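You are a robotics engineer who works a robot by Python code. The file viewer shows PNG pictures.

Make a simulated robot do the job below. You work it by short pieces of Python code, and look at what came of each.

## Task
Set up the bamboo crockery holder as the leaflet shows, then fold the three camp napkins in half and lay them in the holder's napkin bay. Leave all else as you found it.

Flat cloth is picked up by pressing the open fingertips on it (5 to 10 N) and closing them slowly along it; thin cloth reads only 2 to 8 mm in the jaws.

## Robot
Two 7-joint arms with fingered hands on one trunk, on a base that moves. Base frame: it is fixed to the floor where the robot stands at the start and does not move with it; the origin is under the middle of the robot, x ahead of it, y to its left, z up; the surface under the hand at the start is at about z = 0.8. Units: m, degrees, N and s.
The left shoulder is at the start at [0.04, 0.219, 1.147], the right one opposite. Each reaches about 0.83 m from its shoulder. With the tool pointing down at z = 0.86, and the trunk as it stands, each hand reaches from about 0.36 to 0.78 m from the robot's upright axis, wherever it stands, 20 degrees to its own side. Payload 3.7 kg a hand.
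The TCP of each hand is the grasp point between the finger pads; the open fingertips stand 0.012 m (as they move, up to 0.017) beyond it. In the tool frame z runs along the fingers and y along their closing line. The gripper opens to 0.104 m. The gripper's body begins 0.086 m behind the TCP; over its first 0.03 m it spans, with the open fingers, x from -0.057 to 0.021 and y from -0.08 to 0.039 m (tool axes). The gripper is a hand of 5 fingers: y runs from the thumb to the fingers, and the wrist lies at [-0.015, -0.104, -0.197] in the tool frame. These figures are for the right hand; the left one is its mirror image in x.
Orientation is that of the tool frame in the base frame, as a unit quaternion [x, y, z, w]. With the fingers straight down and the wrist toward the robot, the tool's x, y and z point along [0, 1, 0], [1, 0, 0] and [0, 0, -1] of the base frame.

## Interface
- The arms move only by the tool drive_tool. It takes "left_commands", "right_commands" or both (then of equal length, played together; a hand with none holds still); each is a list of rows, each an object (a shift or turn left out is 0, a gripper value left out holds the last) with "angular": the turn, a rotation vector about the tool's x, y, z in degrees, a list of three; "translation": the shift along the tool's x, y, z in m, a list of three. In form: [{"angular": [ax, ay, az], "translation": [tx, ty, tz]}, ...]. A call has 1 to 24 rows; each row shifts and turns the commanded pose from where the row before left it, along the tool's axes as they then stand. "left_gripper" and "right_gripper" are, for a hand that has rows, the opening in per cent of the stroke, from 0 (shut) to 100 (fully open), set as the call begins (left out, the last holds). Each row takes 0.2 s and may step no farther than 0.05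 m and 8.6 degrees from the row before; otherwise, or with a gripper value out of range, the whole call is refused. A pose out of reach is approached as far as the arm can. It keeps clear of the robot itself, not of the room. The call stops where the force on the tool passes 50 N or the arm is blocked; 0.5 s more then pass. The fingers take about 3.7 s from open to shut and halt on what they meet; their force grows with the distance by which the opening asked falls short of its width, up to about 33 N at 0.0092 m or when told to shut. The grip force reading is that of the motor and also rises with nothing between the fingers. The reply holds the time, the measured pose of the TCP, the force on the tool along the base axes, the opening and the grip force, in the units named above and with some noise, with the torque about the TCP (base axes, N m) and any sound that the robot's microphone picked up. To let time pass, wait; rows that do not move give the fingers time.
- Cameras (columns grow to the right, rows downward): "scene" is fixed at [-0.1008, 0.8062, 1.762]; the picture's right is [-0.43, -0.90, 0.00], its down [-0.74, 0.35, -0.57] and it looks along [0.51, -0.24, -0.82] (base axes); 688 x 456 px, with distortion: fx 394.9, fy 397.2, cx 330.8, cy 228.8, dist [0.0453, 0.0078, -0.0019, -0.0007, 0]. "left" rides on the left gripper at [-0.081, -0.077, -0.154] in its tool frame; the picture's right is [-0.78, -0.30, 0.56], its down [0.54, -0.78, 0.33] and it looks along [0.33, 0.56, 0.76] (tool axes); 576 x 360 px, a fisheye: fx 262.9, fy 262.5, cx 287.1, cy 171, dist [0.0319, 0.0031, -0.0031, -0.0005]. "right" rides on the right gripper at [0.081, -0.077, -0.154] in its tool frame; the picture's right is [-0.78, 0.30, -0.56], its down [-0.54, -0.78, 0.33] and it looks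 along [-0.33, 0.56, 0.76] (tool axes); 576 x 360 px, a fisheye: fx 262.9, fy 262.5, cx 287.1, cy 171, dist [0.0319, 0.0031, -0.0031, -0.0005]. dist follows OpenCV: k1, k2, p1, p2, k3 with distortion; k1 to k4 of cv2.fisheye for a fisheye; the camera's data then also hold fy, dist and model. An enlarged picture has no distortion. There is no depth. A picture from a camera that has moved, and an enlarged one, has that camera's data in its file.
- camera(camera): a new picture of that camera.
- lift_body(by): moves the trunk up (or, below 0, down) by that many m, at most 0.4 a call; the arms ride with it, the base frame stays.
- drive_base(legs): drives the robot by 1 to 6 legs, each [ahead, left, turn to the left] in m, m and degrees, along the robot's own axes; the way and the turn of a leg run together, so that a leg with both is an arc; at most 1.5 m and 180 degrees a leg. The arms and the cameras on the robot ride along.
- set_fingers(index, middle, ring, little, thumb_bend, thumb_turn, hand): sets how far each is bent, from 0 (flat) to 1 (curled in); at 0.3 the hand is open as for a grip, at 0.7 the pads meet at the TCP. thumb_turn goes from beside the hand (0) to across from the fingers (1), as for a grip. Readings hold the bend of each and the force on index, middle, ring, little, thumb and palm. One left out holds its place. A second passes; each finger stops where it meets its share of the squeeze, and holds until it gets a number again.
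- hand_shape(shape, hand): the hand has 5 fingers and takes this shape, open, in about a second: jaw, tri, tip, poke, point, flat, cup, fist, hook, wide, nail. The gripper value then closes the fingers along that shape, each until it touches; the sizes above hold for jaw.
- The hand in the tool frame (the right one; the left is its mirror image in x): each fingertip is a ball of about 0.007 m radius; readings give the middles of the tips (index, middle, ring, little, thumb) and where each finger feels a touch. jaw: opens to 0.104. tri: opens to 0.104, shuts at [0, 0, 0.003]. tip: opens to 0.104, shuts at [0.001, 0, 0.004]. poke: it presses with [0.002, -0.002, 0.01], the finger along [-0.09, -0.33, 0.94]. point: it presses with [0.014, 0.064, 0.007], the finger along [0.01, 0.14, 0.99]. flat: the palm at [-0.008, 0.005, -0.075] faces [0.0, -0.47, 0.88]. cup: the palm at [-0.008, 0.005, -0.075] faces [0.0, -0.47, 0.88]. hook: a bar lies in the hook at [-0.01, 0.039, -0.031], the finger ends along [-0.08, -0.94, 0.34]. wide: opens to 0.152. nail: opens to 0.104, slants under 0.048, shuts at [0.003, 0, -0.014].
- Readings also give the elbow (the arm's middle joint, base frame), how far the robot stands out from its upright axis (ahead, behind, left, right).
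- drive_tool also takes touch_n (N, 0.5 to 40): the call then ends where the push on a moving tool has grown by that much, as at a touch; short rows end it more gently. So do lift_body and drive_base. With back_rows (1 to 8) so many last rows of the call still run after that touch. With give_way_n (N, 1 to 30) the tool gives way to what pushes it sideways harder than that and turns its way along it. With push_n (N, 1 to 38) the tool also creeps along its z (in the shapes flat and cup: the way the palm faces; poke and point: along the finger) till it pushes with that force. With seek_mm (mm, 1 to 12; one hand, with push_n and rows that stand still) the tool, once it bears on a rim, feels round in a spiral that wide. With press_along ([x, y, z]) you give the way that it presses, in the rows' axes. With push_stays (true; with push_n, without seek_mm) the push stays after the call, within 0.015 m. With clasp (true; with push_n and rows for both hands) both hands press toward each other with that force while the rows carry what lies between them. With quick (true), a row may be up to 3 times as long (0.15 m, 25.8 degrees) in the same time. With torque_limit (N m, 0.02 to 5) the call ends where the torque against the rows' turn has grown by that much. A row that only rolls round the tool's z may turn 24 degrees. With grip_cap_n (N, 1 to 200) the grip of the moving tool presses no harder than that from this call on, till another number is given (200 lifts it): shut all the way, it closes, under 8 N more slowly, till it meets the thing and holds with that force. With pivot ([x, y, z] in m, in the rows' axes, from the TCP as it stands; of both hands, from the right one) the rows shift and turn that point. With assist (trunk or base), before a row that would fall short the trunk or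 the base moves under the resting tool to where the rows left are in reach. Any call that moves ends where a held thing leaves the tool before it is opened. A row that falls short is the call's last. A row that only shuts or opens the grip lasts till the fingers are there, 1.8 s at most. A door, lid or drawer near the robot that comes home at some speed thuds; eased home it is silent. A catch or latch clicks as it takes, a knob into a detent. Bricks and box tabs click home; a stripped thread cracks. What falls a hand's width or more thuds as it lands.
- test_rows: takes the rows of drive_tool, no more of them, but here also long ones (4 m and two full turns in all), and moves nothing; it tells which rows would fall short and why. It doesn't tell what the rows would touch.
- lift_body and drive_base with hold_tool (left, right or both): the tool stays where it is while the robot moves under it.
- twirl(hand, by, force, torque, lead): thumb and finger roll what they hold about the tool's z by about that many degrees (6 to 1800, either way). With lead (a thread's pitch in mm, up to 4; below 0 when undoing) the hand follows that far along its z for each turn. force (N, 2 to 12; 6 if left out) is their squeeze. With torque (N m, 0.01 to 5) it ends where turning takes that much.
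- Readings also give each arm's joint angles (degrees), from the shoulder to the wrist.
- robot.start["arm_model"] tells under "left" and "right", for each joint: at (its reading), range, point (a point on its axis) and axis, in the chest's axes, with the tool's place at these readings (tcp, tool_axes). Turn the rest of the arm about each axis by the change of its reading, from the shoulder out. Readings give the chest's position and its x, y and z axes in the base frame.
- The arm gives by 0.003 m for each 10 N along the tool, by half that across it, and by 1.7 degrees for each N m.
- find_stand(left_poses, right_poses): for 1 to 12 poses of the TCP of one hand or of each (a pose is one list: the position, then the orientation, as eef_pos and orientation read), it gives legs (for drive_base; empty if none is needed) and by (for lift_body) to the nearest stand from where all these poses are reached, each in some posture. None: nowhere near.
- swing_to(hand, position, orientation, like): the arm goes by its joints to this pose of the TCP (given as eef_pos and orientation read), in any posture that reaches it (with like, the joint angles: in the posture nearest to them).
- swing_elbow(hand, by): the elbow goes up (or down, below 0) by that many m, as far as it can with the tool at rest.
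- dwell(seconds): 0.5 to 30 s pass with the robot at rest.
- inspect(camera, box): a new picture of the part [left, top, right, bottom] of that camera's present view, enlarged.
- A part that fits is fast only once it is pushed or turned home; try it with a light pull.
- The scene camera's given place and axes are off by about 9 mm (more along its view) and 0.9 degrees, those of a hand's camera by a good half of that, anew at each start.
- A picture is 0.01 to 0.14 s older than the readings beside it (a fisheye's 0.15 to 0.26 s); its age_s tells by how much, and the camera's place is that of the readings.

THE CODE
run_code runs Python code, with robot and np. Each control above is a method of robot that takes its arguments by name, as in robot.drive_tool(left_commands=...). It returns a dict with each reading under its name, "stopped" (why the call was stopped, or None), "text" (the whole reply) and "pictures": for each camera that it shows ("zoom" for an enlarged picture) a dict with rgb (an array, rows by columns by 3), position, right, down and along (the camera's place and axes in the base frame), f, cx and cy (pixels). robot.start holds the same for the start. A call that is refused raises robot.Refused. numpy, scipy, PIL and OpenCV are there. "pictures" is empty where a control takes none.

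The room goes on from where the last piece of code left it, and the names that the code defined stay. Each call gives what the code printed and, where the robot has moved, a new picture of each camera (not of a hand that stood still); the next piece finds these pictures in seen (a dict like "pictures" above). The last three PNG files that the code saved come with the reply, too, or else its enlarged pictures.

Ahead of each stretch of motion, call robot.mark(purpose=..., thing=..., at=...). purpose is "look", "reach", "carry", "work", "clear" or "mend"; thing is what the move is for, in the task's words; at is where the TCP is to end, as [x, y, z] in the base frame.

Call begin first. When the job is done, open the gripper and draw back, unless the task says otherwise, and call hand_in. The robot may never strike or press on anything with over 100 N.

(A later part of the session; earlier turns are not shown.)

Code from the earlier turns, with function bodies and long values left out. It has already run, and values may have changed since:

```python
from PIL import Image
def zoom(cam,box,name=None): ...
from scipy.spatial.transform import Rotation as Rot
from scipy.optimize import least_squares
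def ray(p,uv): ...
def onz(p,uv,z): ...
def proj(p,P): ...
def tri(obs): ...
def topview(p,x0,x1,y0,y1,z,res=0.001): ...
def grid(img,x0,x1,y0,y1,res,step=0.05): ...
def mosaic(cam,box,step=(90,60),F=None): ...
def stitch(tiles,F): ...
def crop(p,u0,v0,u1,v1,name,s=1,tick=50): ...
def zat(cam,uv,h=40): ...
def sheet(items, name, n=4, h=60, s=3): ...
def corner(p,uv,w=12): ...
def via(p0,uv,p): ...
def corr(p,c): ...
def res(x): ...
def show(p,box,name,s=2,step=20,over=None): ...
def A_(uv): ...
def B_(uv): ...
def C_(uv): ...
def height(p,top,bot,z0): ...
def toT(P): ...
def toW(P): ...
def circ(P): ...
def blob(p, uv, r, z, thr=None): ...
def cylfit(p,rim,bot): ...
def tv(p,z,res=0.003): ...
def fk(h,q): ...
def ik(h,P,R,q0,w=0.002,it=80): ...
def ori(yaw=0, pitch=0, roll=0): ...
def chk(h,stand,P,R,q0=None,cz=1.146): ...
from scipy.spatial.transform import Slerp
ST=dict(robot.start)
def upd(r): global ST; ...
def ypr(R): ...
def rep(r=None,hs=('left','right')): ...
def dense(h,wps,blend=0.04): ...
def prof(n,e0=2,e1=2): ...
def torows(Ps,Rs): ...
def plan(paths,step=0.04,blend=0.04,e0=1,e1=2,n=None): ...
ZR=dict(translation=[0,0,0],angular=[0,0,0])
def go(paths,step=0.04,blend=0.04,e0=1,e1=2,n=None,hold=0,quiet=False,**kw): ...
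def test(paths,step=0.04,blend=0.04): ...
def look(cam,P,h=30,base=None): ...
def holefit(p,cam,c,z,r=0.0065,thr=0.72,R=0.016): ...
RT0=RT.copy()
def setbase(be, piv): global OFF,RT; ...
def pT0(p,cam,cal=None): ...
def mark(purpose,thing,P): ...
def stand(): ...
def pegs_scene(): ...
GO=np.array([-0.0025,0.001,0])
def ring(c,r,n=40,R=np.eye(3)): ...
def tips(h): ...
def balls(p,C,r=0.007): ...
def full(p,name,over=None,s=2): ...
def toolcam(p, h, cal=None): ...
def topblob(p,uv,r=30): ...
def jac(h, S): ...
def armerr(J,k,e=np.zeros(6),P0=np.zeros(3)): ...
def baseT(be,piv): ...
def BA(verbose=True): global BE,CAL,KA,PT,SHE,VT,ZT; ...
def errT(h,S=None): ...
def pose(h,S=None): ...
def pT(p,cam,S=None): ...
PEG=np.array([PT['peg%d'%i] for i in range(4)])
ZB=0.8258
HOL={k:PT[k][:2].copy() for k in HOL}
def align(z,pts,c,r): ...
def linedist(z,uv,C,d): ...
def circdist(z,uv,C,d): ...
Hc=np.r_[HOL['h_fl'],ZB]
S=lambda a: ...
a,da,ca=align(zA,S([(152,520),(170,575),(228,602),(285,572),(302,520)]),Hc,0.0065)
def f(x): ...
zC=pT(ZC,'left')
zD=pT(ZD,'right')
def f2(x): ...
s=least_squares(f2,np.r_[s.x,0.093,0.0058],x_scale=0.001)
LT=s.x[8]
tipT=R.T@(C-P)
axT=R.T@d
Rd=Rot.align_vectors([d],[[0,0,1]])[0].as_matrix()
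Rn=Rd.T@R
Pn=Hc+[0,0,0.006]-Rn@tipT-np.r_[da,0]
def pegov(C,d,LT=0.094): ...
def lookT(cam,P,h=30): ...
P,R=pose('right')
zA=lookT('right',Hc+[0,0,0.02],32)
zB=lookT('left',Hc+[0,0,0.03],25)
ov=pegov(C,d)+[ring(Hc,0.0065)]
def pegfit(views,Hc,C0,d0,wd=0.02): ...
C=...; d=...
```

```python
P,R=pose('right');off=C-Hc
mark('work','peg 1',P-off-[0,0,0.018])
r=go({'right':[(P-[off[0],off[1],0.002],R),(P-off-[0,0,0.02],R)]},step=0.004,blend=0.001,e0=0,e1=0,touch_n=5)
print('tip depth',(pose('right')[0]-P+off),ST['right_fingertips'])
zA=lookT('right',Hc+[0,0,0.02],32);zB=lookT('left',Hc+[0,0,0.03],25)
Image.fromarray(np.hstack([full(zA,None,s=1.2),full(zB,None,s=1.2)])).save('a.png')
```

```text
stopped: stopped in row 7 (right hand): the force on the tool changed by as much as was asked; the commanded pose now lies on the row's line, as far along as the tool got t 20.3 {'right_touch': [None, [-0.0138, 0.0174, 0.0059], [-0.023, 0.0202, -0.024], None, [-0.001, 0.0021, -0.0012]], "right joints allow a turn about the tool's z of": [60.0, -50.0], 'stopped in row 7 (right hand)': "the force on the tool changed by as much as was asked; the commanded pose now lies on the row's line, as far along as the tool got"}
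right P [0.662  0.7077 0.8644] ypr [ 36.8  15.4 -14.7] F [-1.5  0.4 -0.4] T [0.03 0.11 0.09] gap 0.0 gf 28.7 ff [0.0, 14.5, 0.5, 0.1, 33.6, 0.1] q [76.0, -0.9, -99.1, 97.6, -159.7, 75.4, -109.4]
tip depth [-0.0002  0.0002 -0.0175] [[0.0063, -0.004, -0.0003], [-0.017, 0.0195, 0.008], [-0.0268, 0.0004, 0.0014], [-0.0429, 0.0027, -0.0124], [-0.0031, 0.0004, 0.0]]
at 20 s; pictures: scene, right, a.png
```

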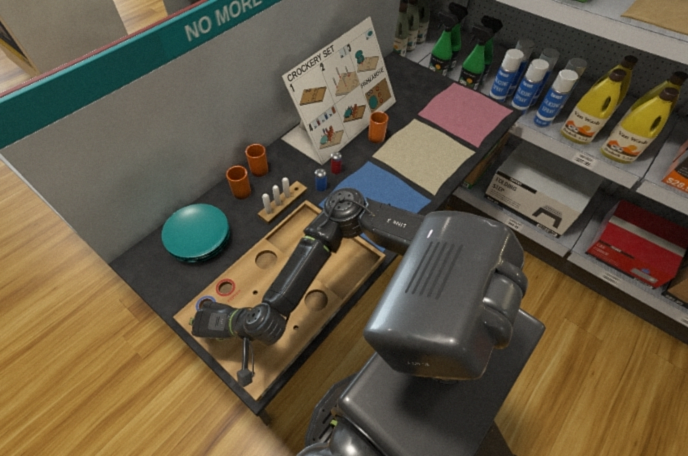

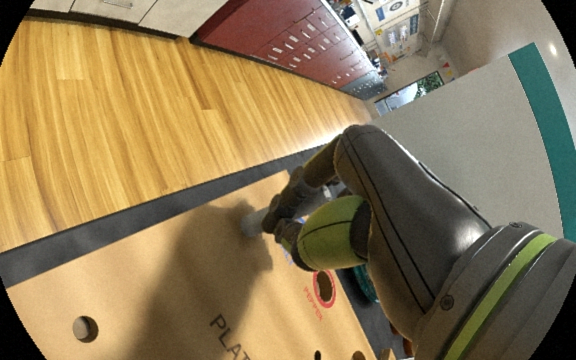

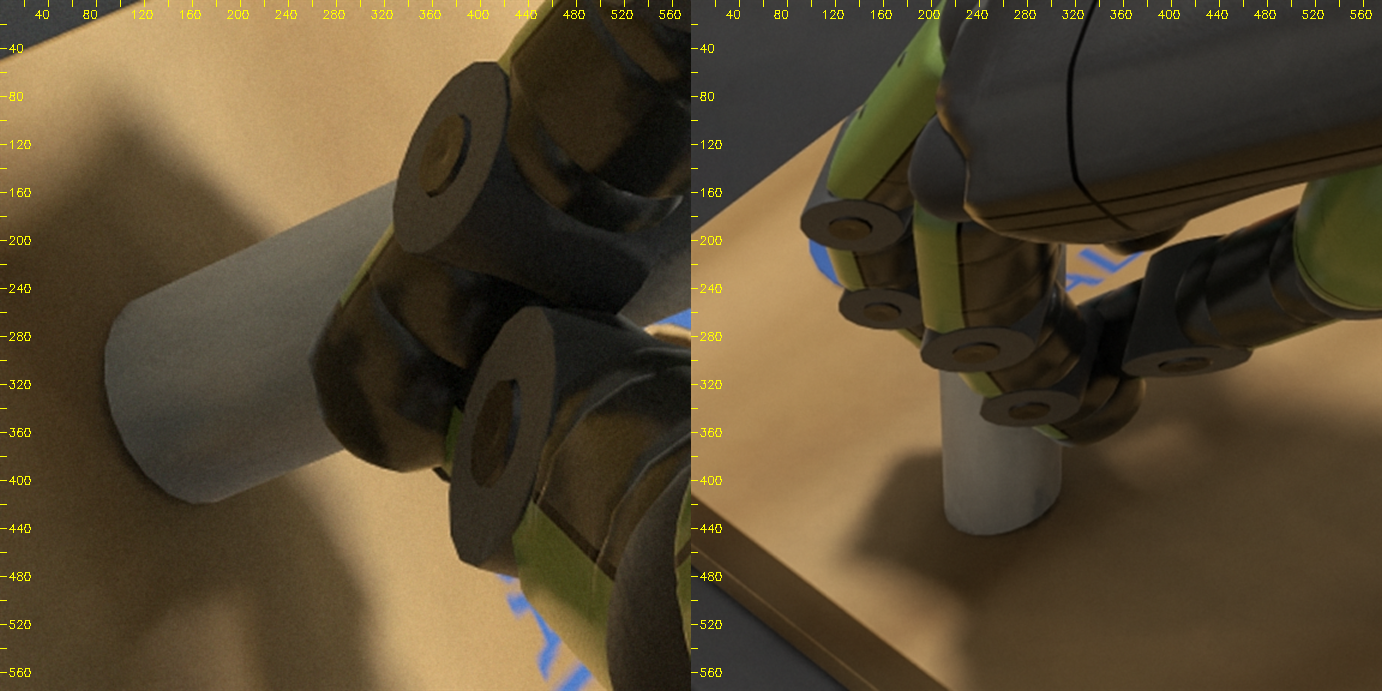

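```python
P1,R=pose('right');dn=(R.T@[0,0,-1.]).tolist()
r=upd(robot.drive_tool(right_commands=[ZR]*6,push_n=18,press_along=dn));rep(r,['right']);print(pose('right')[0]-P1,ST['right_fingertips'])
zA=lookT('right',Hc+[0,0,0.02],32);zB=lookT('left',Hc+[0,0,0.03],25)
ov=pegov(Hc-[0,0,0.018],np.array([0,0,1.]))
Image.fromarray(np.hstack([full(zA,None,s=1.2),full(zB,None,s=1.2)])).save('a.png')
```

```text
stopped: None t 21.6 {'left_mean force': [-0.1, 0.13, -0.01], 'right_mean force': [-1.87, -2.66, 12.39], 'right_touch': [None, [-0.0144, 0.0187, 0.0046], None, None, [-0.0012, 0.0042, -0.0022]], "right joints allow a turn about the tool's z of": [60.0, -50.0]}
right P [0.66   0.7076 0.8616] ypr [ 37.   16.1 -15. ] F [-3.1 -2.7 17.2] T [-0.06 -0.09  0.01] gap 0.0 gf 33.0 ff [0.0, 21.2, 0.1, 0.0, 40.6, 0.0] q [75.5, -1.1, -99.8, 97.3, -161.0, 75.3, -108.9]
[-0.002  -0.0001 -0.0028] [[0.0047, -0.0041, 0.0005], [-0.0188, 0.0175, 0.0073], [-0.0271, -0.0013, 0.0003], [-0.0434, 0.0018, -0.0116], [-0.0034, 0.0021, -0.0006]]
at 22 s; pictures: scene, a.png
```

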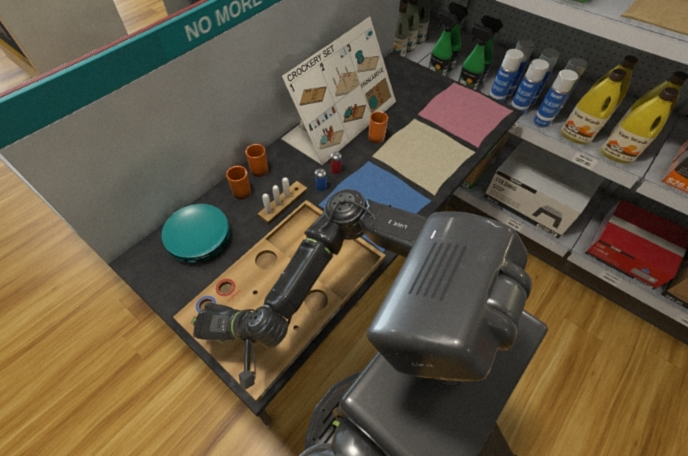

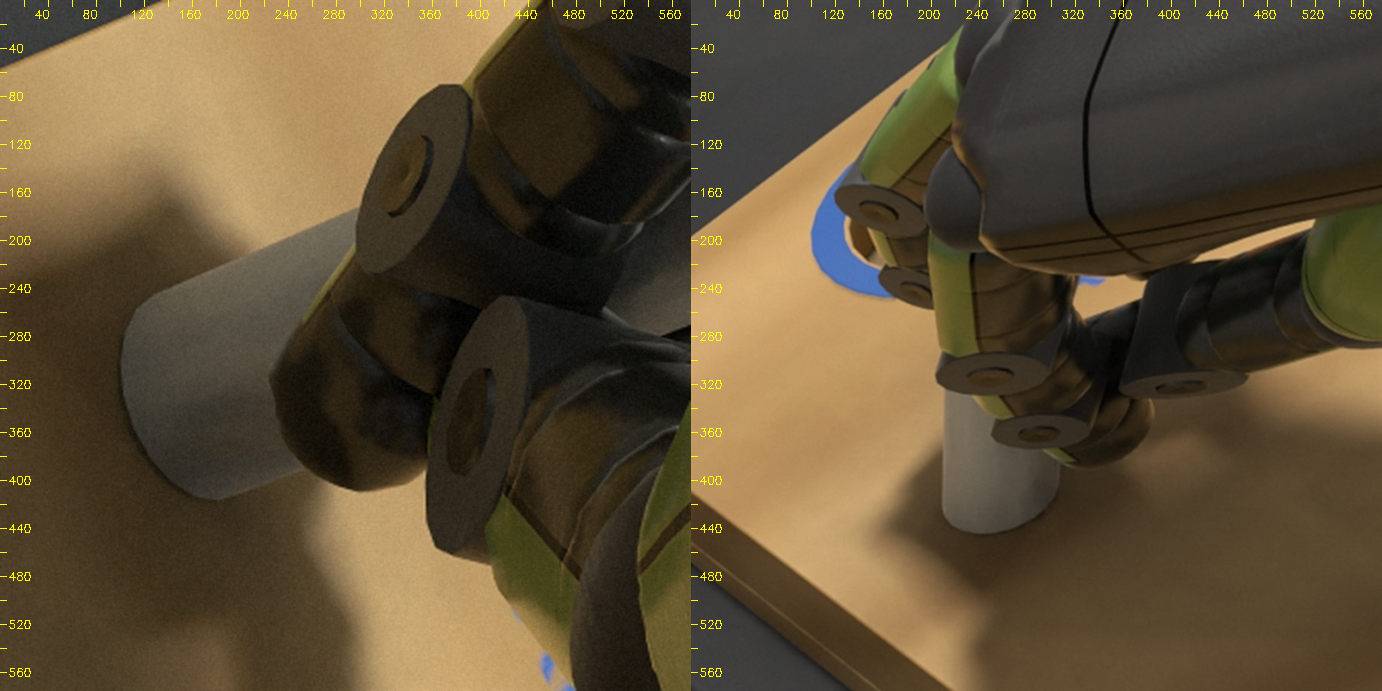

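```python
def rel(h,dv,n=1,hold=0,**kw):
    R=pose(h)[1];row=dict(translation=(R.T@np.array(dv,float)/n).tolist(),angular=[0,0,0])
    r=upd(robot.drive_tool(**{h+'_commands':[row]*n+[ZR]*hold},**kw));rep(r,[h]);return r
r=rel('right',[0,0,0.005],2)
P2=pose('right')[0]
r=rel('right',[0,0,0.004],4,touch_n=4);print(pose('right')[0]-P2)
zA=lookT('right',Hc+[0,0,0.02],32);zB=lookT('left',Hc+[0,0,0.03],25)
Image.fromarray(np.hstack([full(zA,None,s=1.2),full(zB,None,s=1.2)])).save('a.png')
```

```text
stopped: None t 22.2 {'right_touch': [None, [-0.0136, 0.0181, 0.0048], None, None, [-0.0009, 0.0042, -0.0017]], "right joints allow a turn about the tool's z of": [60.0, -50.0]}
right P [0.6601 0.7076 0.8621] ypr [ 36.9  15.7 -14.8] F [-3.  -2.2 10.8] T [-0.07 -0.03  0.02] gap 0.0 gf 32.9 ff [0.0, 20.2, 0.0, 0.1, 40.1, 0.1] q [75.8, -1.2, -99.7, 97.3, -160.3, 75.3, -109.0]
stopped: stopped in row 3 (right hand): the force on the tool changed by as much as was asked; the commanded pose now lies on the row's line, as far along as the tool got t 23.2 {'right_touch': [[0.003, 0.0214, -0.0321], [-0.0111, 0.0261, -0.0175], None, None, [-0.0006, 0.0044, -0.0041]], "right joints allow a turn about the tool's z of": [60.0, -50.0], 'stopped in row 3 (right hand)': "the force on the tool changed by as much as was asked; the commanded pose now lies on the row's line, as far along as the tool got"}
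right P [0.6614 0.7044 0.8626] ypr [ 36.7  15.  -14.9] F [-1.2 -6.9  2.6] T [-0.03  0.12 -0.04] gap 0.0 gf 32.9 ff [9.9, 23.0, 0.0, 0.1, 27.1, 0.0] q [76.2, -0.9, -99.5, 97.5, -159.3, 75.6, -109.4]
[ 0.0013 -0.0031  0.0006]
at 23 s; pictures: scene, a.png
```

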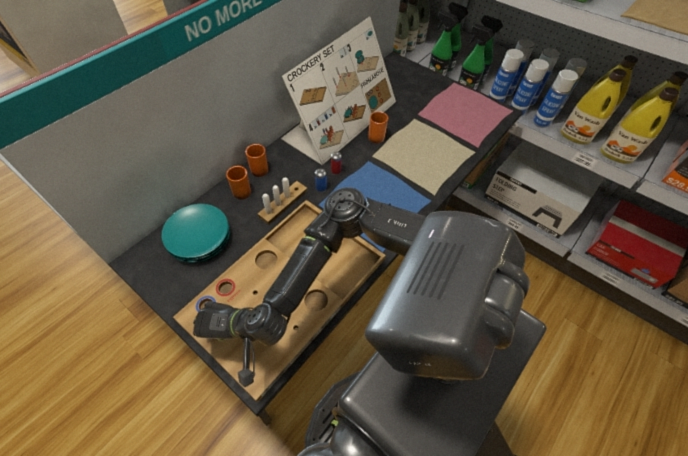

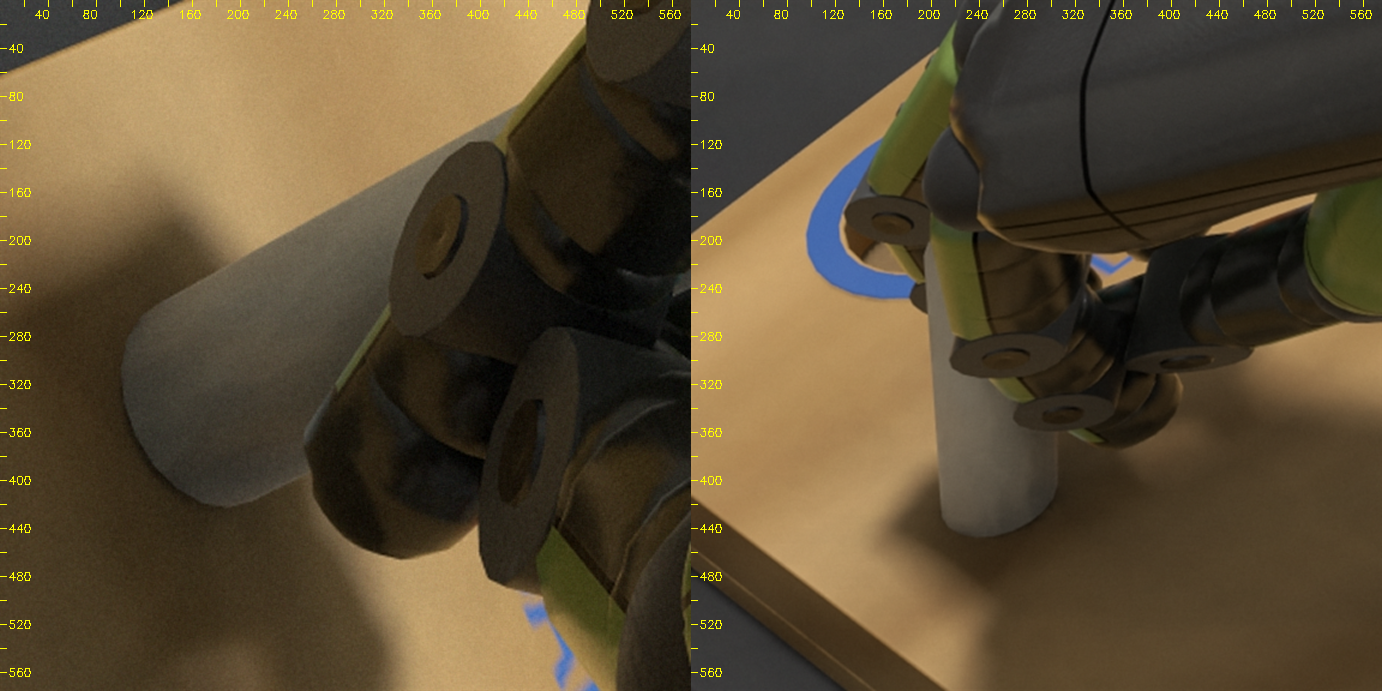

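```python
mark('mend','peg 1',pose('right')[0])
r=upd(robot.set_fingers(hand='right',middle=0.4,ring=0.4,little=0.4,thumb_bend=0.55));rep(r,['right']);print(ST['right_fingertips'],ST['right_bend'])
zA=lookT('right',Hc+[0,0,0.03],45);zB=lookT('left',Hc+[0,0,0.04],32)
ov=pegov(Hc-[0,0,0.018],np.array([0,0,1.]))
Image.fromarray(np.hstack([full(zA,None,ov,s=1.2),full(zB,None,ov,s=1.2)])).save('a.png')
P,R=pose('right');print([R.T@(Hc+[0,0,h]-P) for h in (0.03,0.05,0.075)])
```

```text
stopped: None t 24.5 {'left_mean force': [-0.05, 0.18, 0.07], 'right_mean force': [1.0, -1.55, 0.32]}
right P [0.6621 0.7078 0.8618] ypr [ 36.9  15.3 -14.7] F [0.4 0.2 0. ] T [-0.01  0.02  0.03] gap 0.0072 gf 0.1 ff [0.0, 0.0, 0.0, 0.0, 0.0, 0.0] q [76.1, -1.0, -99.5, 97.3, -159.7, 75.1, -109.2]
[[0.0055, -0.0073, -0.0014], [-0.0123, 0.0453, 0.0045], [-0.0269, 0.0429, 0.0006], [-0.0431, 0.0456, -0.0145], [-0.007, -0.0252, 0.0019]] [0.74, 0.4, 0.43, 0.41, 0.54, 1.0]
[array([-0.0038,  0.0101,  0.0103]), array([-0.0087,  0.0154, -0.0083]), array([-0.0148,  0.022 , -0.0316])]
at 25 s; pictures: scene, right, a.png
```

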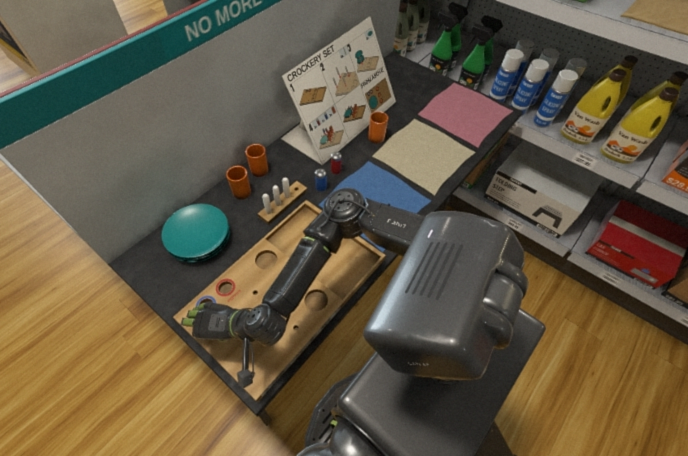

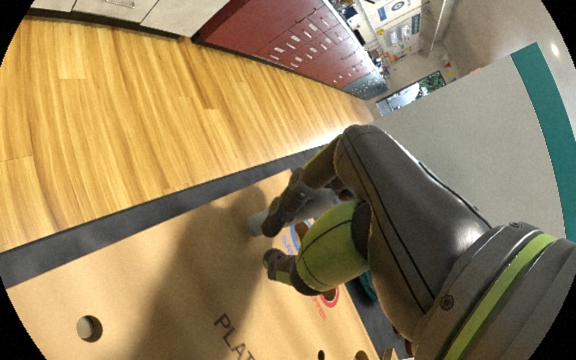

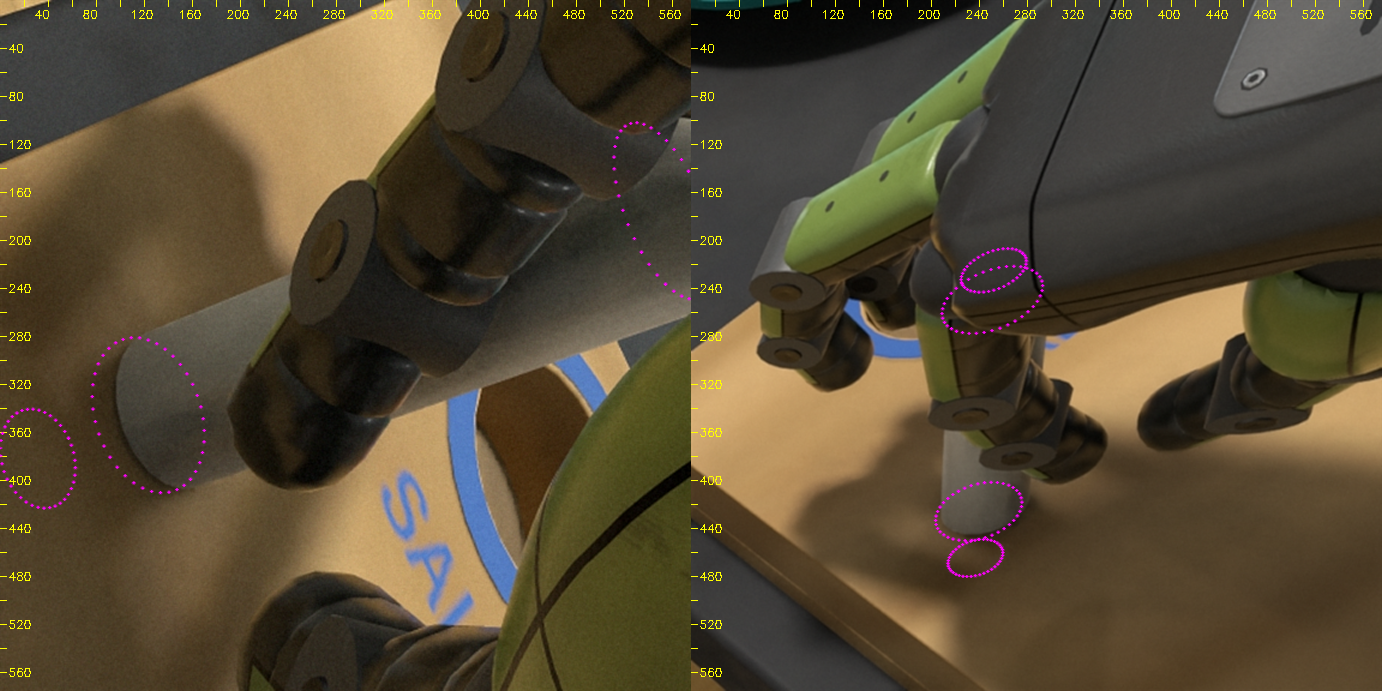

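```python
def told(h):
    return np.array(ST[h+'_eef_pos'])@RT0,RT0.T@Rot.from_quat(ST[h+'_orientation']).as_matrix()
def totold(h,wps):
    out=[];q=np.array(ST[h+'_joint angles']);Rc=RT0.T@np.array(ST['chest axes']).T;pc=np.array(ST['chest position'])@RT0
    Rm,t=errT(h);Pc,Rcur=pose(h)
    for P,R in wps:
        P=np.array(P,float)
        if np.linalg.norm(P-Pc)>0.05 or Rot.from_matrix(Rcur.T@R).magnitude()>0.15:
            q,e=ik(h,Rc.T@(Rm.T@(P-t)-pc),Rc.T@Rm.T@R,q);Rm,t=errT(h,{**ST,h+'_joint angles':q})
        out.append((Rm.T@(P-t),Rm.T@R))
    return out
def dense(h,wps,blend=0.04):
    W=[told(h)]+totold(h,wps)
    Ps=np.array([w[0] for w in W]);Rs=Rot.from_matrix([w[1] for w in W])
    seg=np.array([max(np.linalg.norm(Ps[i+1]-Ps[i]),np.degrees((Rs[i].inv()*Rs[i+1]).magnitude())*0.0055,1e-5) for i in range(len(W)-1)])
    S_=np.r_[0,np.cumsum(seg)];s=np.linspace(0,S_[-1],600)
    P=np.c_[[np.interp(s,S_,Ps[:,k]) for k in range(3)]].T
    bl=np.broadcast_to(blend,max(1,len(W)-2))
    for i in range(1,len(W)-1):
        b=min(bl[i-1],seg[i-1]*.5,seg[i]*.5)
        if b<1e-4: continue
        m=abs(s-S_[i])<b;t=((s[m]-S_[i]+b)/(2*b))[:,None]
        A=Ps[i]+(Ps[i-1]-Ps[i])*b/seg[i-1];B=Ps[i]+(Ps[i+1]-Ps[i])*b/seg[i]
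        P[m]=(1-t)**2*A+2*t*(1-t)*Ps[i]+t**2*B
    return s,P,Slerp(S_,Rs),S_[-1]
P,R=pose('right')
mark('clear','peg 1',P+[0,0,0.065])
r=go({'right':[(P+R@[0.002,0,0]+[0,0,0.012],R),(P+R@[0.002,0,0]+[0,0,0.068],R)]},step=0.025,e1=0)
G=PEG[2]-ori()@GO;mark('reach','peg 2',[G[0],G[1],0.866])
r=go({'right':[([0.69,0.62,0.95],ori(28,10,-8)),([G[0]-0.01,G[1]+0.02,0.95],ori()),([G[0],G[1],0.922],ori())]},right_gripper=42,e0=0)
z=lookT('right',PEG[1],70);full(z,'a.png',[ring(p,0.0058) for p in PEG[:3]]+balls(z,tips('right')),s=1.5)
z=lookT('left',Hc+[0,0,0.04],35);full(z,'b.png',pegov(Hc-[0,0,0.018],np.array([0,0,1.])),s=1.2);
```

```text
stopped: None t 26.2 {"right joints allow a turn about the tool's z of": [70.0, -50.0]}
right P [0.6609 0.7094 0.9291] ypr [ 37.   15.3 -14.7] F [0.7 0.2 0. ] T [-0.02  0.05  0.05] gap 0.0077 gf 0.1 ff [0.1, 0.1, 0.0, 0.1, 0.0, 0.1] q [83.0, -0.9, -93.8, 100.9, -151.2, 79.3, -112.3]
stopped: None t 29.4 {"right joints allow a turn about the tool's z of": [100.0, -20.0]}
right P [0.8354 0.2786 0.9217] ypr [ 0.3 -0.2  0.1] F [-0.1  0.   0. ] T [-0.   -0.01  0.01] gap 0.0439 gf 0.1 ff [0.1, 0.1, 0.0, 0.0, 0.1, 0.0] q [81.1, 45.0, -80.3, 79.5, -118.1, 61.3, -142.2]
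at 29 s; pictures: scene, right, a.png, b.png
```

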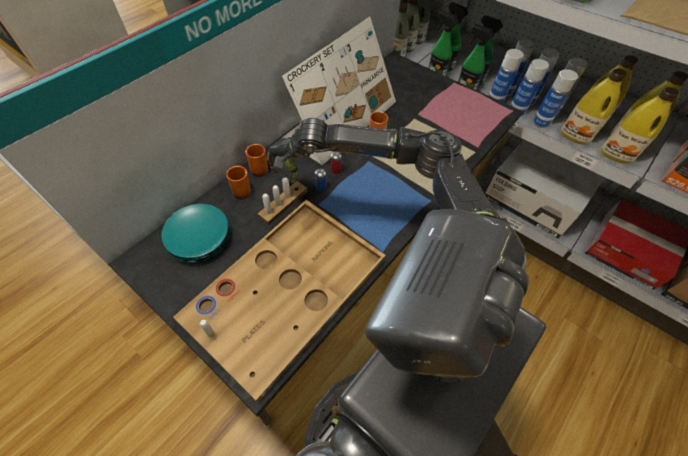

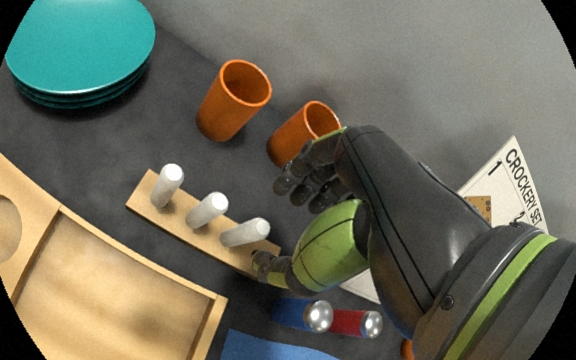

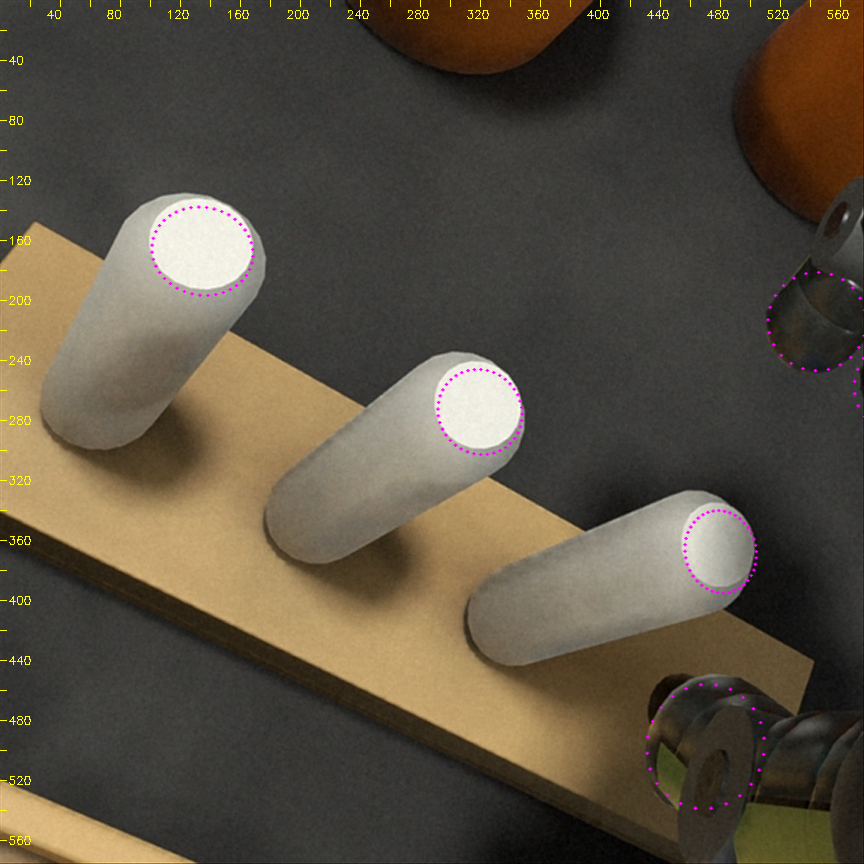

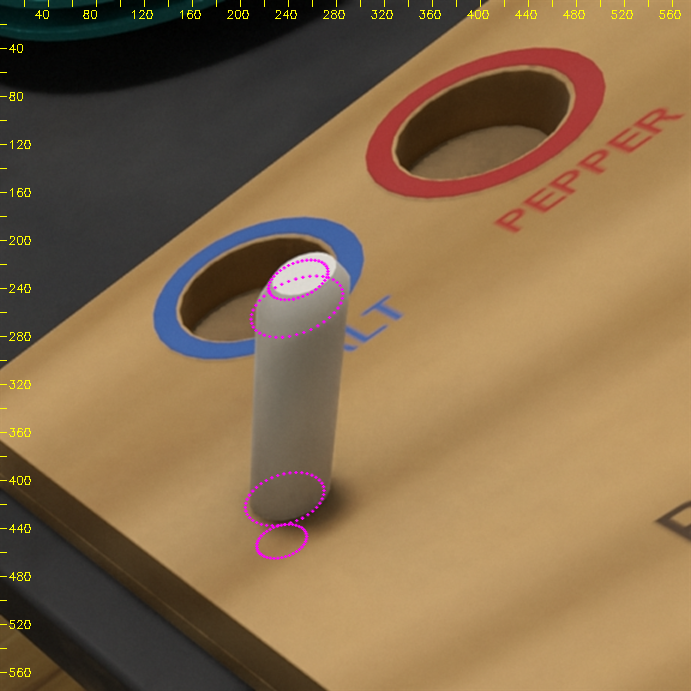

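```python
GO=np.array([-0.0022,0.002,0]);G=PEG[2]+[0.0008,0,0]-ori()@GO
r=go({'right':[([G[0],G[1],0.91],ori()),([G[0],G[1],0.866],ori())]},step=0.02,blend=0.005,quiet=True)
r=upd(robot.drive_tool(right_commands=[ZR],right_gripper=5));rep(r,['right']);print(ST['right_fingertips'])
z=lookT('right',PEG[2]-[0,0,0.04],60);full(z,'a.png',[ring(p,0.0058) for p in PEG[:3]]+balls(z,tips('right')),s=1.5);
```

```text
stopped: None t 32.3 {'left_mean force': [-0.1, 0.06, -0.04], 'right_mean force': [0.04, 0.15, 0.1], 'right_touch': [[0.0014, 0.0094, 0.0036], [-0.0084, 0.0084, 0.0034], None, None, [-0.0011, -0.0076, 0.0027]], "right joints allow a turn about the tool's z of": [100.0, -20.0]}
right P [0.8348 0.2802 0.866 ] ypr [-0.3  0.5 -0.1] F [0.5 0.4 0. ] T [ 0.03 -0.03  0.01] gap 0.0091 gf 19.2 ff [11.4, 7.1, 0.0, 0.0, 17.0, 0.1] q [75.7, 44.3, -82.1, 78.6, -123.3, 55.3, -138.3]
[[0.0058, 0.0122, 0.0037], [-0.0121, 0.0116, 0.0047], [-0.0281, 0.0061, -0.0001], [-0.0429, 0.0082, -0.0117], [0.0, -0.011, 0.002]]
at 32 s; pictures: scene, right, a.png
```

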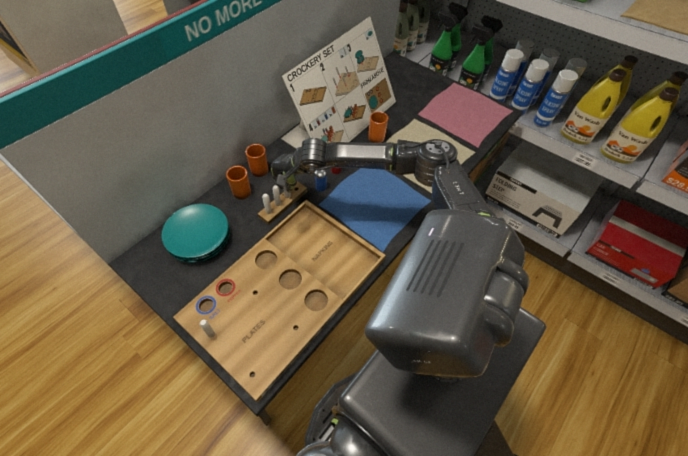

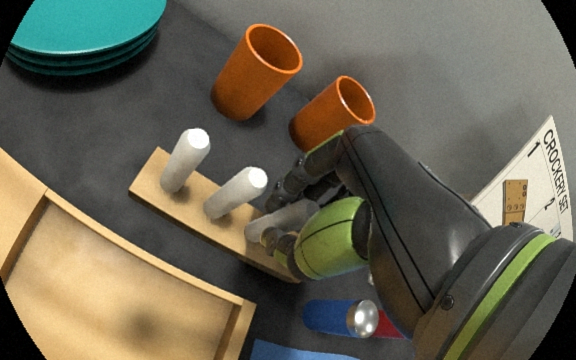

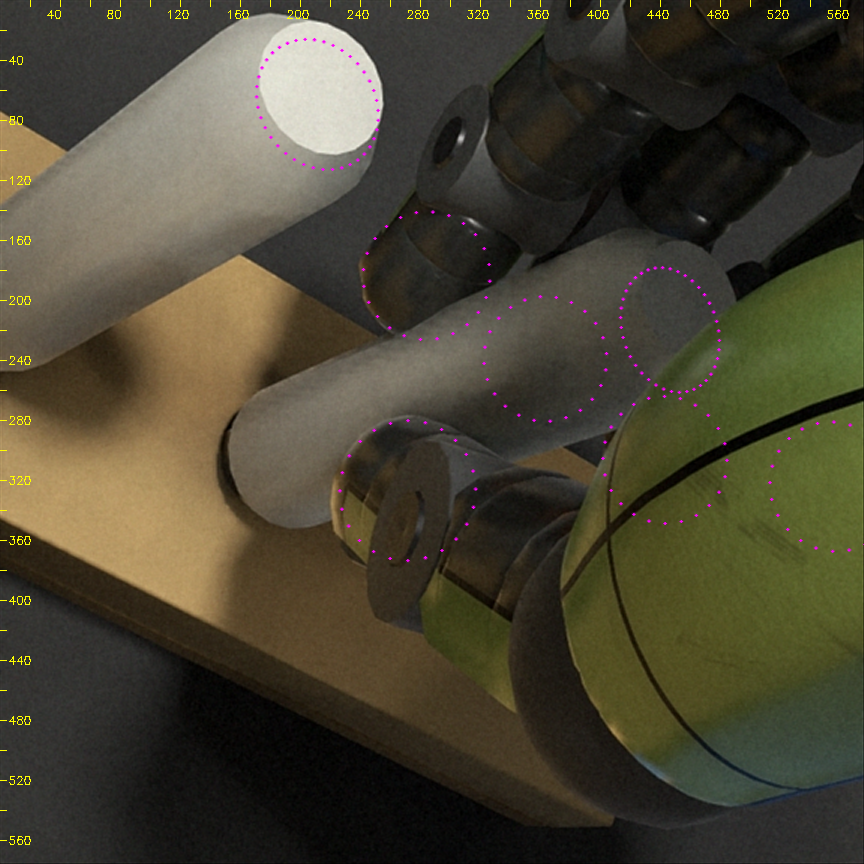

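```python
def carry_peg(name,hole,yaw,via):
    global Hc,zA,zB,C,d,tipT,axT
    P0,R0h=pose('right');R=ori(yaw);Hc=np.r_[HOL[hole],ZB]
    tipT=np.array([-0.0025,0.002,0.0605]);axT=np.array([0,0,-1.])
    H=Hc+[0,0,0.008]-R@tipT
    mark('carry',name,H-[0,0,0.026])
    r=go({'right':[(P0+[0,0,0.024],R0h)]},step=0.012,e1=0)
    path=[(P0+[-0.025,0,0.056],R0h)]+via+[(H+[0.004,-0.02,0.022],R),(H,R)]
    if r['stopped'] or ST['right_finger_force']<10: return
    r=go({'right':path},step=0.04,e0=0);print(ST['right_fingertips'])
    peglook()
def peglook(ha=36,hb=25):
    global zA,zB,C,d
    P,R=pose('right');C=P+R@tipT;d=R@axT
    zA=lookT('right',Hc+[0,0,0.025],ha);zB=lookT('left',Hc+[0,0,0.03],hb)
    ov=pegov(C,d)+[ring(Hc,0.0064)]
    full(zA,'a.png',ov,s=1.5);full(zB,'b.png',ov,s=1.5)
test({'right':[([0.75,0.36,0.925],ori(8)),([0.53,0.71,0.9],ori(45)),([0.53,0.71,0.86],ori(45))]})
carry_peg('peg 2','h_nl',45,[([0.74,0.36,0.925],ori(10))])
```

```text
17 every row is in reach
right fingertips at the last pose, as now bent (base frame): [[0.175, 0.882, 0.859], [0.191, 0.875, 0.859], [0.204, 0.865, 0.863], [0.219, 0.862, 0.875], [0.172, 0.859, 0.861]]
stopped: None t 33.3 {'right_touch': [[0.0028, 0.0086, 0.0043], [-0.0082, 0.0075, 0.0046], None, None, [-0.0007, -0.0066, 0.0015]], "right joints allow a turn about the tool's z of": [100.0, -20.0]}
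right P [0.8342 0.2796 0.8897] ypr [-0.3  0.5 -0.1] F [-0.2  0.1 -0.5] T [ 0.   -0.04  0.01] gap 0.0091 gf 14.8 ff [7.4, 5.9, 0.1, 0.0, 11.6, 0.1] q [77.9, 44.9, -81.3, 79.8, -121.7, 57.9, -139.2]
stopped: None t 36.8 {'right_touch': [[0.0031, 0.0083, 0.0038], [-0.0083, 0.0085, 0.004], None, None, [-0.0012, -0.0072, 0.0019]], "right joints allow a turn about the tool's z of": [70.0, -40.0]}
right P [0.5281 0.7123 0.8958] ypr [45.  -0.2  0.3] F [-0.  -0.1 -0.3] T [ 0.02 -0.01  0.  ] gap 0.0094 gf 15.2 ff [7.3, 5.8, 0.0, 0.0, 11.1, 0.1] q [77.4, 0.7, -90.3, 112.7, -135.4, 78.8, -112.2]
[[0.0077, 0.0103, 0.0036], [-0.0102, 0.0108, 0.0047], [-0.0279, 0.0053, -0.0001], [-0.0429, 0.0082, -0.0117], [0.0, -0.0115, 0.0023]]
at 37 s; pictures: scene, right, a.png, b.png
```

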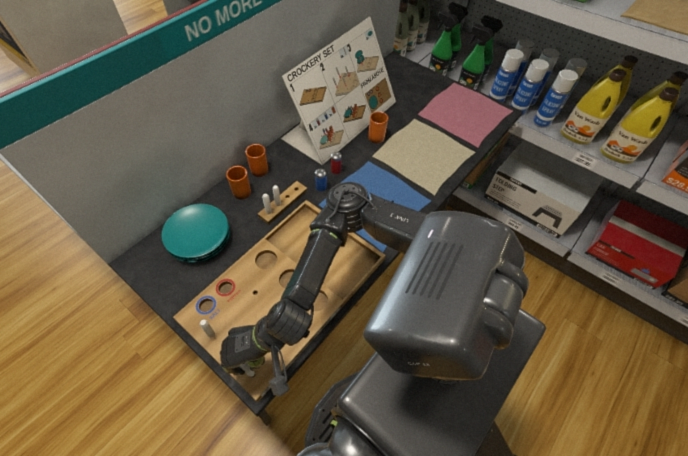

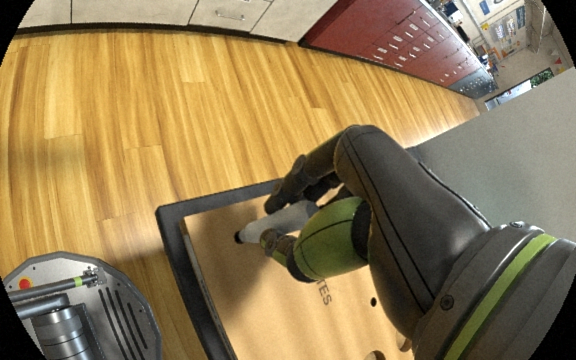

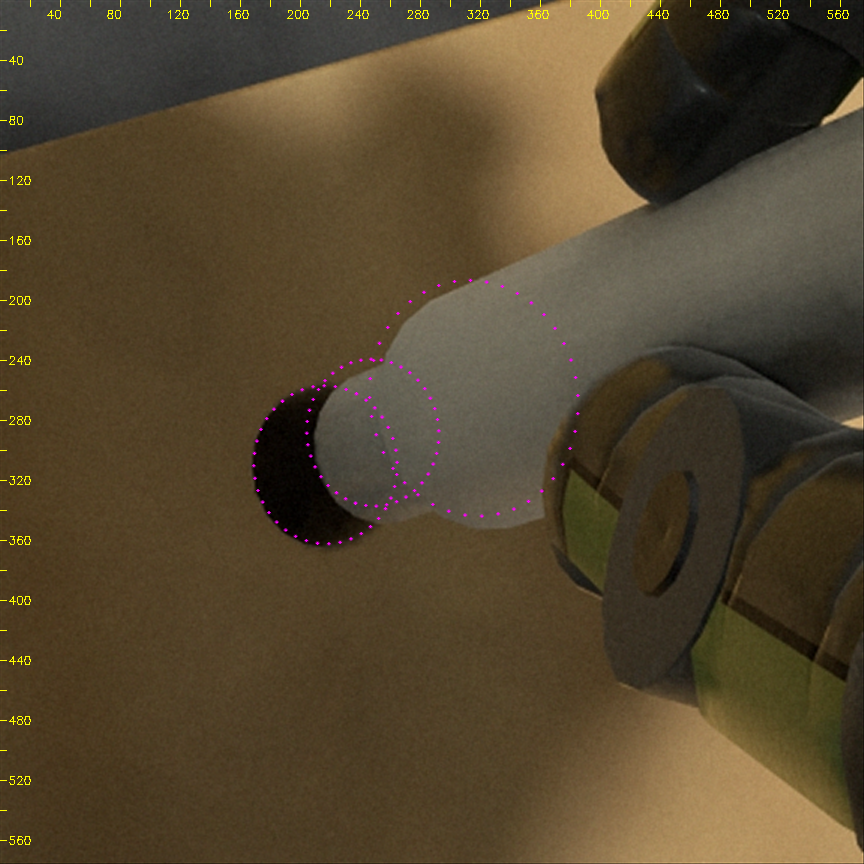

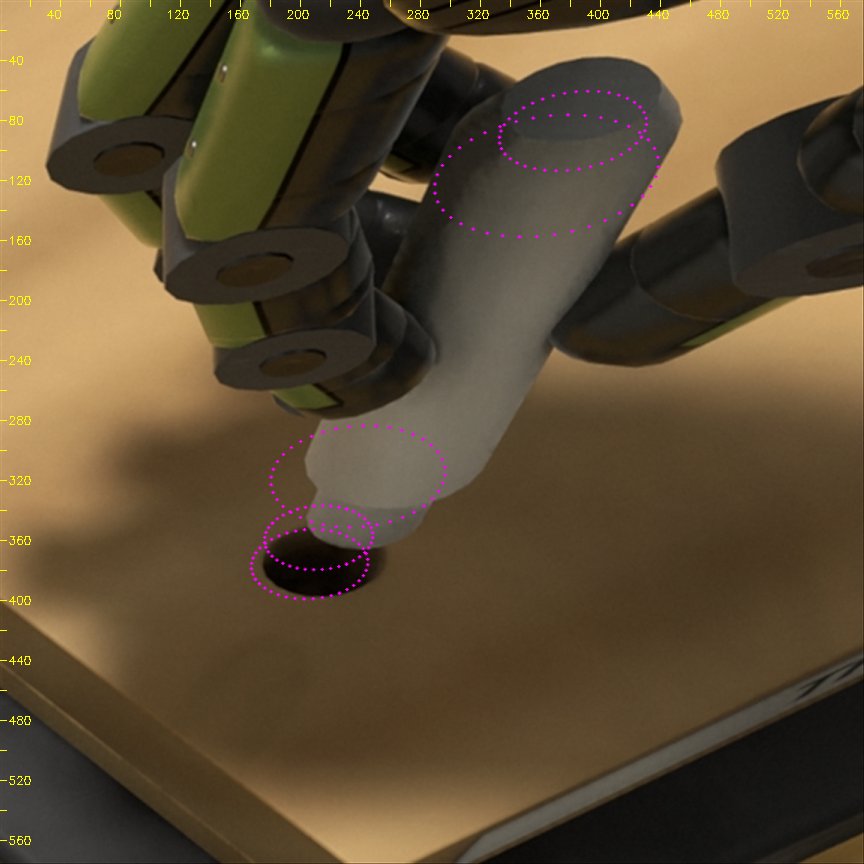

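```python
C,d=pegfit([(zA,dict(hole=[(253,465),(270,415),(310,387),(275,522),(325,546),(370,528)],body=[(435,299),(540,255),(645,207),(720,171),(850,113),(510,527),(543,519)],ten=[(350,378),(384,364),(400,521),(428,512)],end=[(314,438),(328,398),(330,490),(362,517)],sh=[(392,345),(408,322),(455,523)])),
(zB,dict(hole=[(262,565),(280,590),(320,597),(365,585),(385,557),(285,541)],body=[(322,422),(308,452),(452,135),(485,468),(520,403),(550,347),(615,248),(670,150)],ten=[(316,492),(307,518),(427,505),(418,525)],end=[(320,540),(355,549),(395,543)],sh=[(440,499),(470,486)]))],Hc,C,d,wd=0.002)
P,R=pose('right');print(R.T@(C-P),R.T@d)
```

```text
cam shift [0.0001 0.0001]
cam shift [0.001  0.0012]
tip-hole [-0.0013 -0.0001  0.0143] tilt [2.6236 1.1443] res 0.0010054212422351714
[-0.0022 -0.0001  0.0557] [-0.0124  0.0431 -0.999 ]
at 37 s; pictures: none, as the robot has not moved
```

```python
def pegshow(sa,sb):
    ov=pegov(C,d)+[ring(Hc,0.0064)];ims=[]
    for z,s_ in [(zA,sa),(zB,sb)]:
        q=dict(z);q['position']=z['position']+np.r_[s_,0];ims.append(full(q,None,ov,s=1.25))
    Image.fromarray(np.hstack(ims)).save('a.png')
pegshow([0.0001,0.0001],[0.001,0.0012])
```

```text
at 37 s; pictures: a.png
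```

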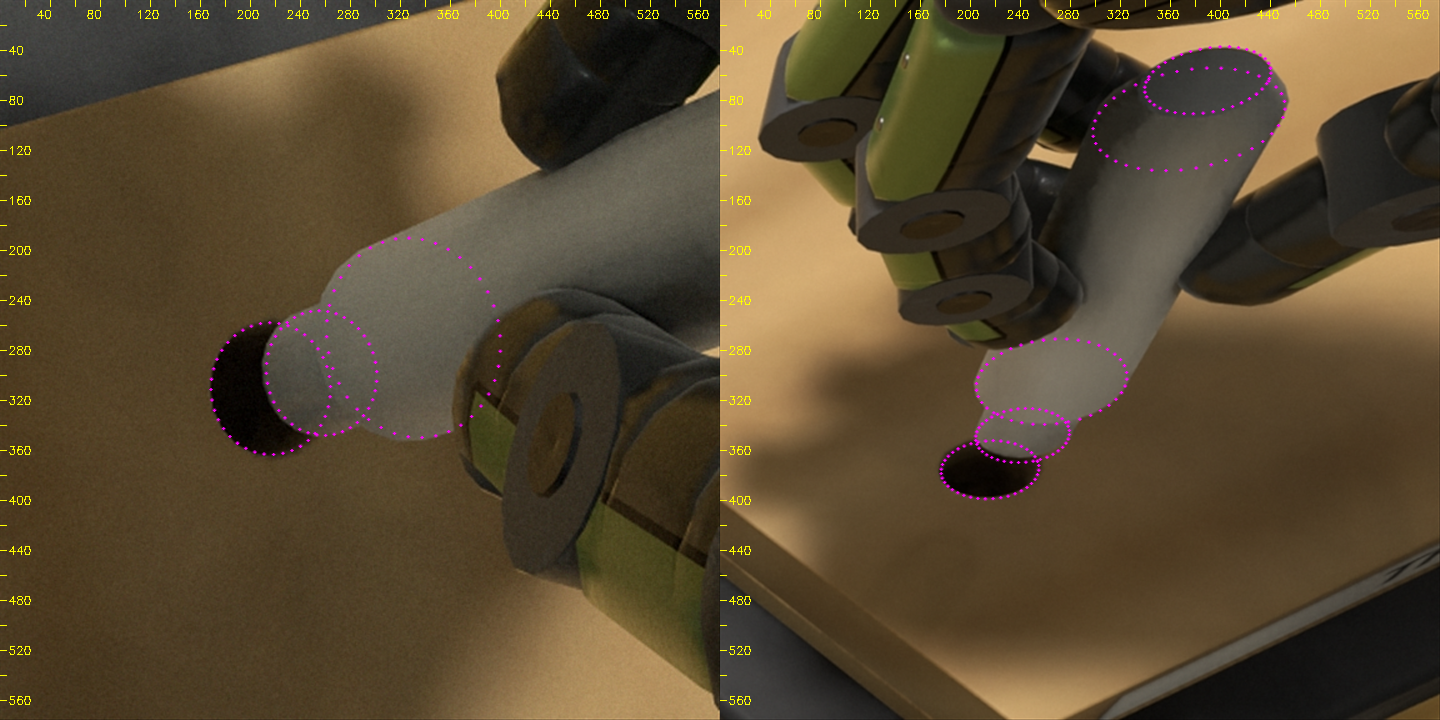

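```python
def insert(name):
    global tipT,axT
    P,R=pose('right');tipT=R.T@(C-P);axT=R.T@d
    Rn=Rot.align_vectors([[0,0,1]],[d])[0].as_matrix()@R;Pn=Hc-Rn@tipT
    mark('work',name,Pn-[0,0,0.018])
    r=go({'right':[(Pn+[0,0,0.004],Rn)]},step=0.012,e0=0,e1=0,quiet=True)
    r=go({'right':[(Pn-[0,0,0.021],Rn)]},step=0.004,e0=0,e1=0,touch_n=6)
    P,R=pose('right');print('tip rel hole',P+R@tipT-Hc,ST['right_fingertips'])
    return r
def peglook2():
    zA=lookT('right',Hc+[0,0,0.02],32);zB=lookT('left',Hc+[0,0,0.03],25)
    Image.fromarray(np.hstack([full(zA,None,s=1.2),full(zB,None,s=1.2)])).save('a.png')
r=insert('peg 2');peglook2()
```

```text
stopped: stopped in row 7 (right hand): the force on the tool changed by as much as was asked; the commanded pose now lies on the row's line, as far along as the tool got t 39.5 {'right_touch': [[0.0029, 0.0077, 0.0047], [-0.0087, 0.0062, 0.0021], None, None, [-0.0018, -0.0081, 0.0015]], "right joints allow a turn about the tool's z of": [70.0, -40.0], 'stopped in row 7 (right hand)': "the force on the tool changed by as much as was asked; the commanded pose now lies on the row's line, as far along as the tool got"}
right P [0.5271 0.7119 0.8681] ypr [44.9  2.5 -0.9] F [-0.1  0.   1.4] T [-0.02 -0.    0.  ] gap 0.0101 gf 16.2 ff [9.2, 6.8, 0.0, 0.0, 13.4, 0.0] q [74.9, 1.1, -94.9, 113.4, -143.0, 77.0, -109.4]
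tip rel hole [ 0.0004  0.0005 -0.0132] [[0.0057, 0.0113, 0.0042], [-0.0118, 0.0111, 0.0043], [-0.0279, 0.0053, -0.0001], [-0.0429, 0.0082, -0.0117], [-0.0002, -0.0127, 0.0018]]
at 40 s; pictures: scene, right, a.png
```

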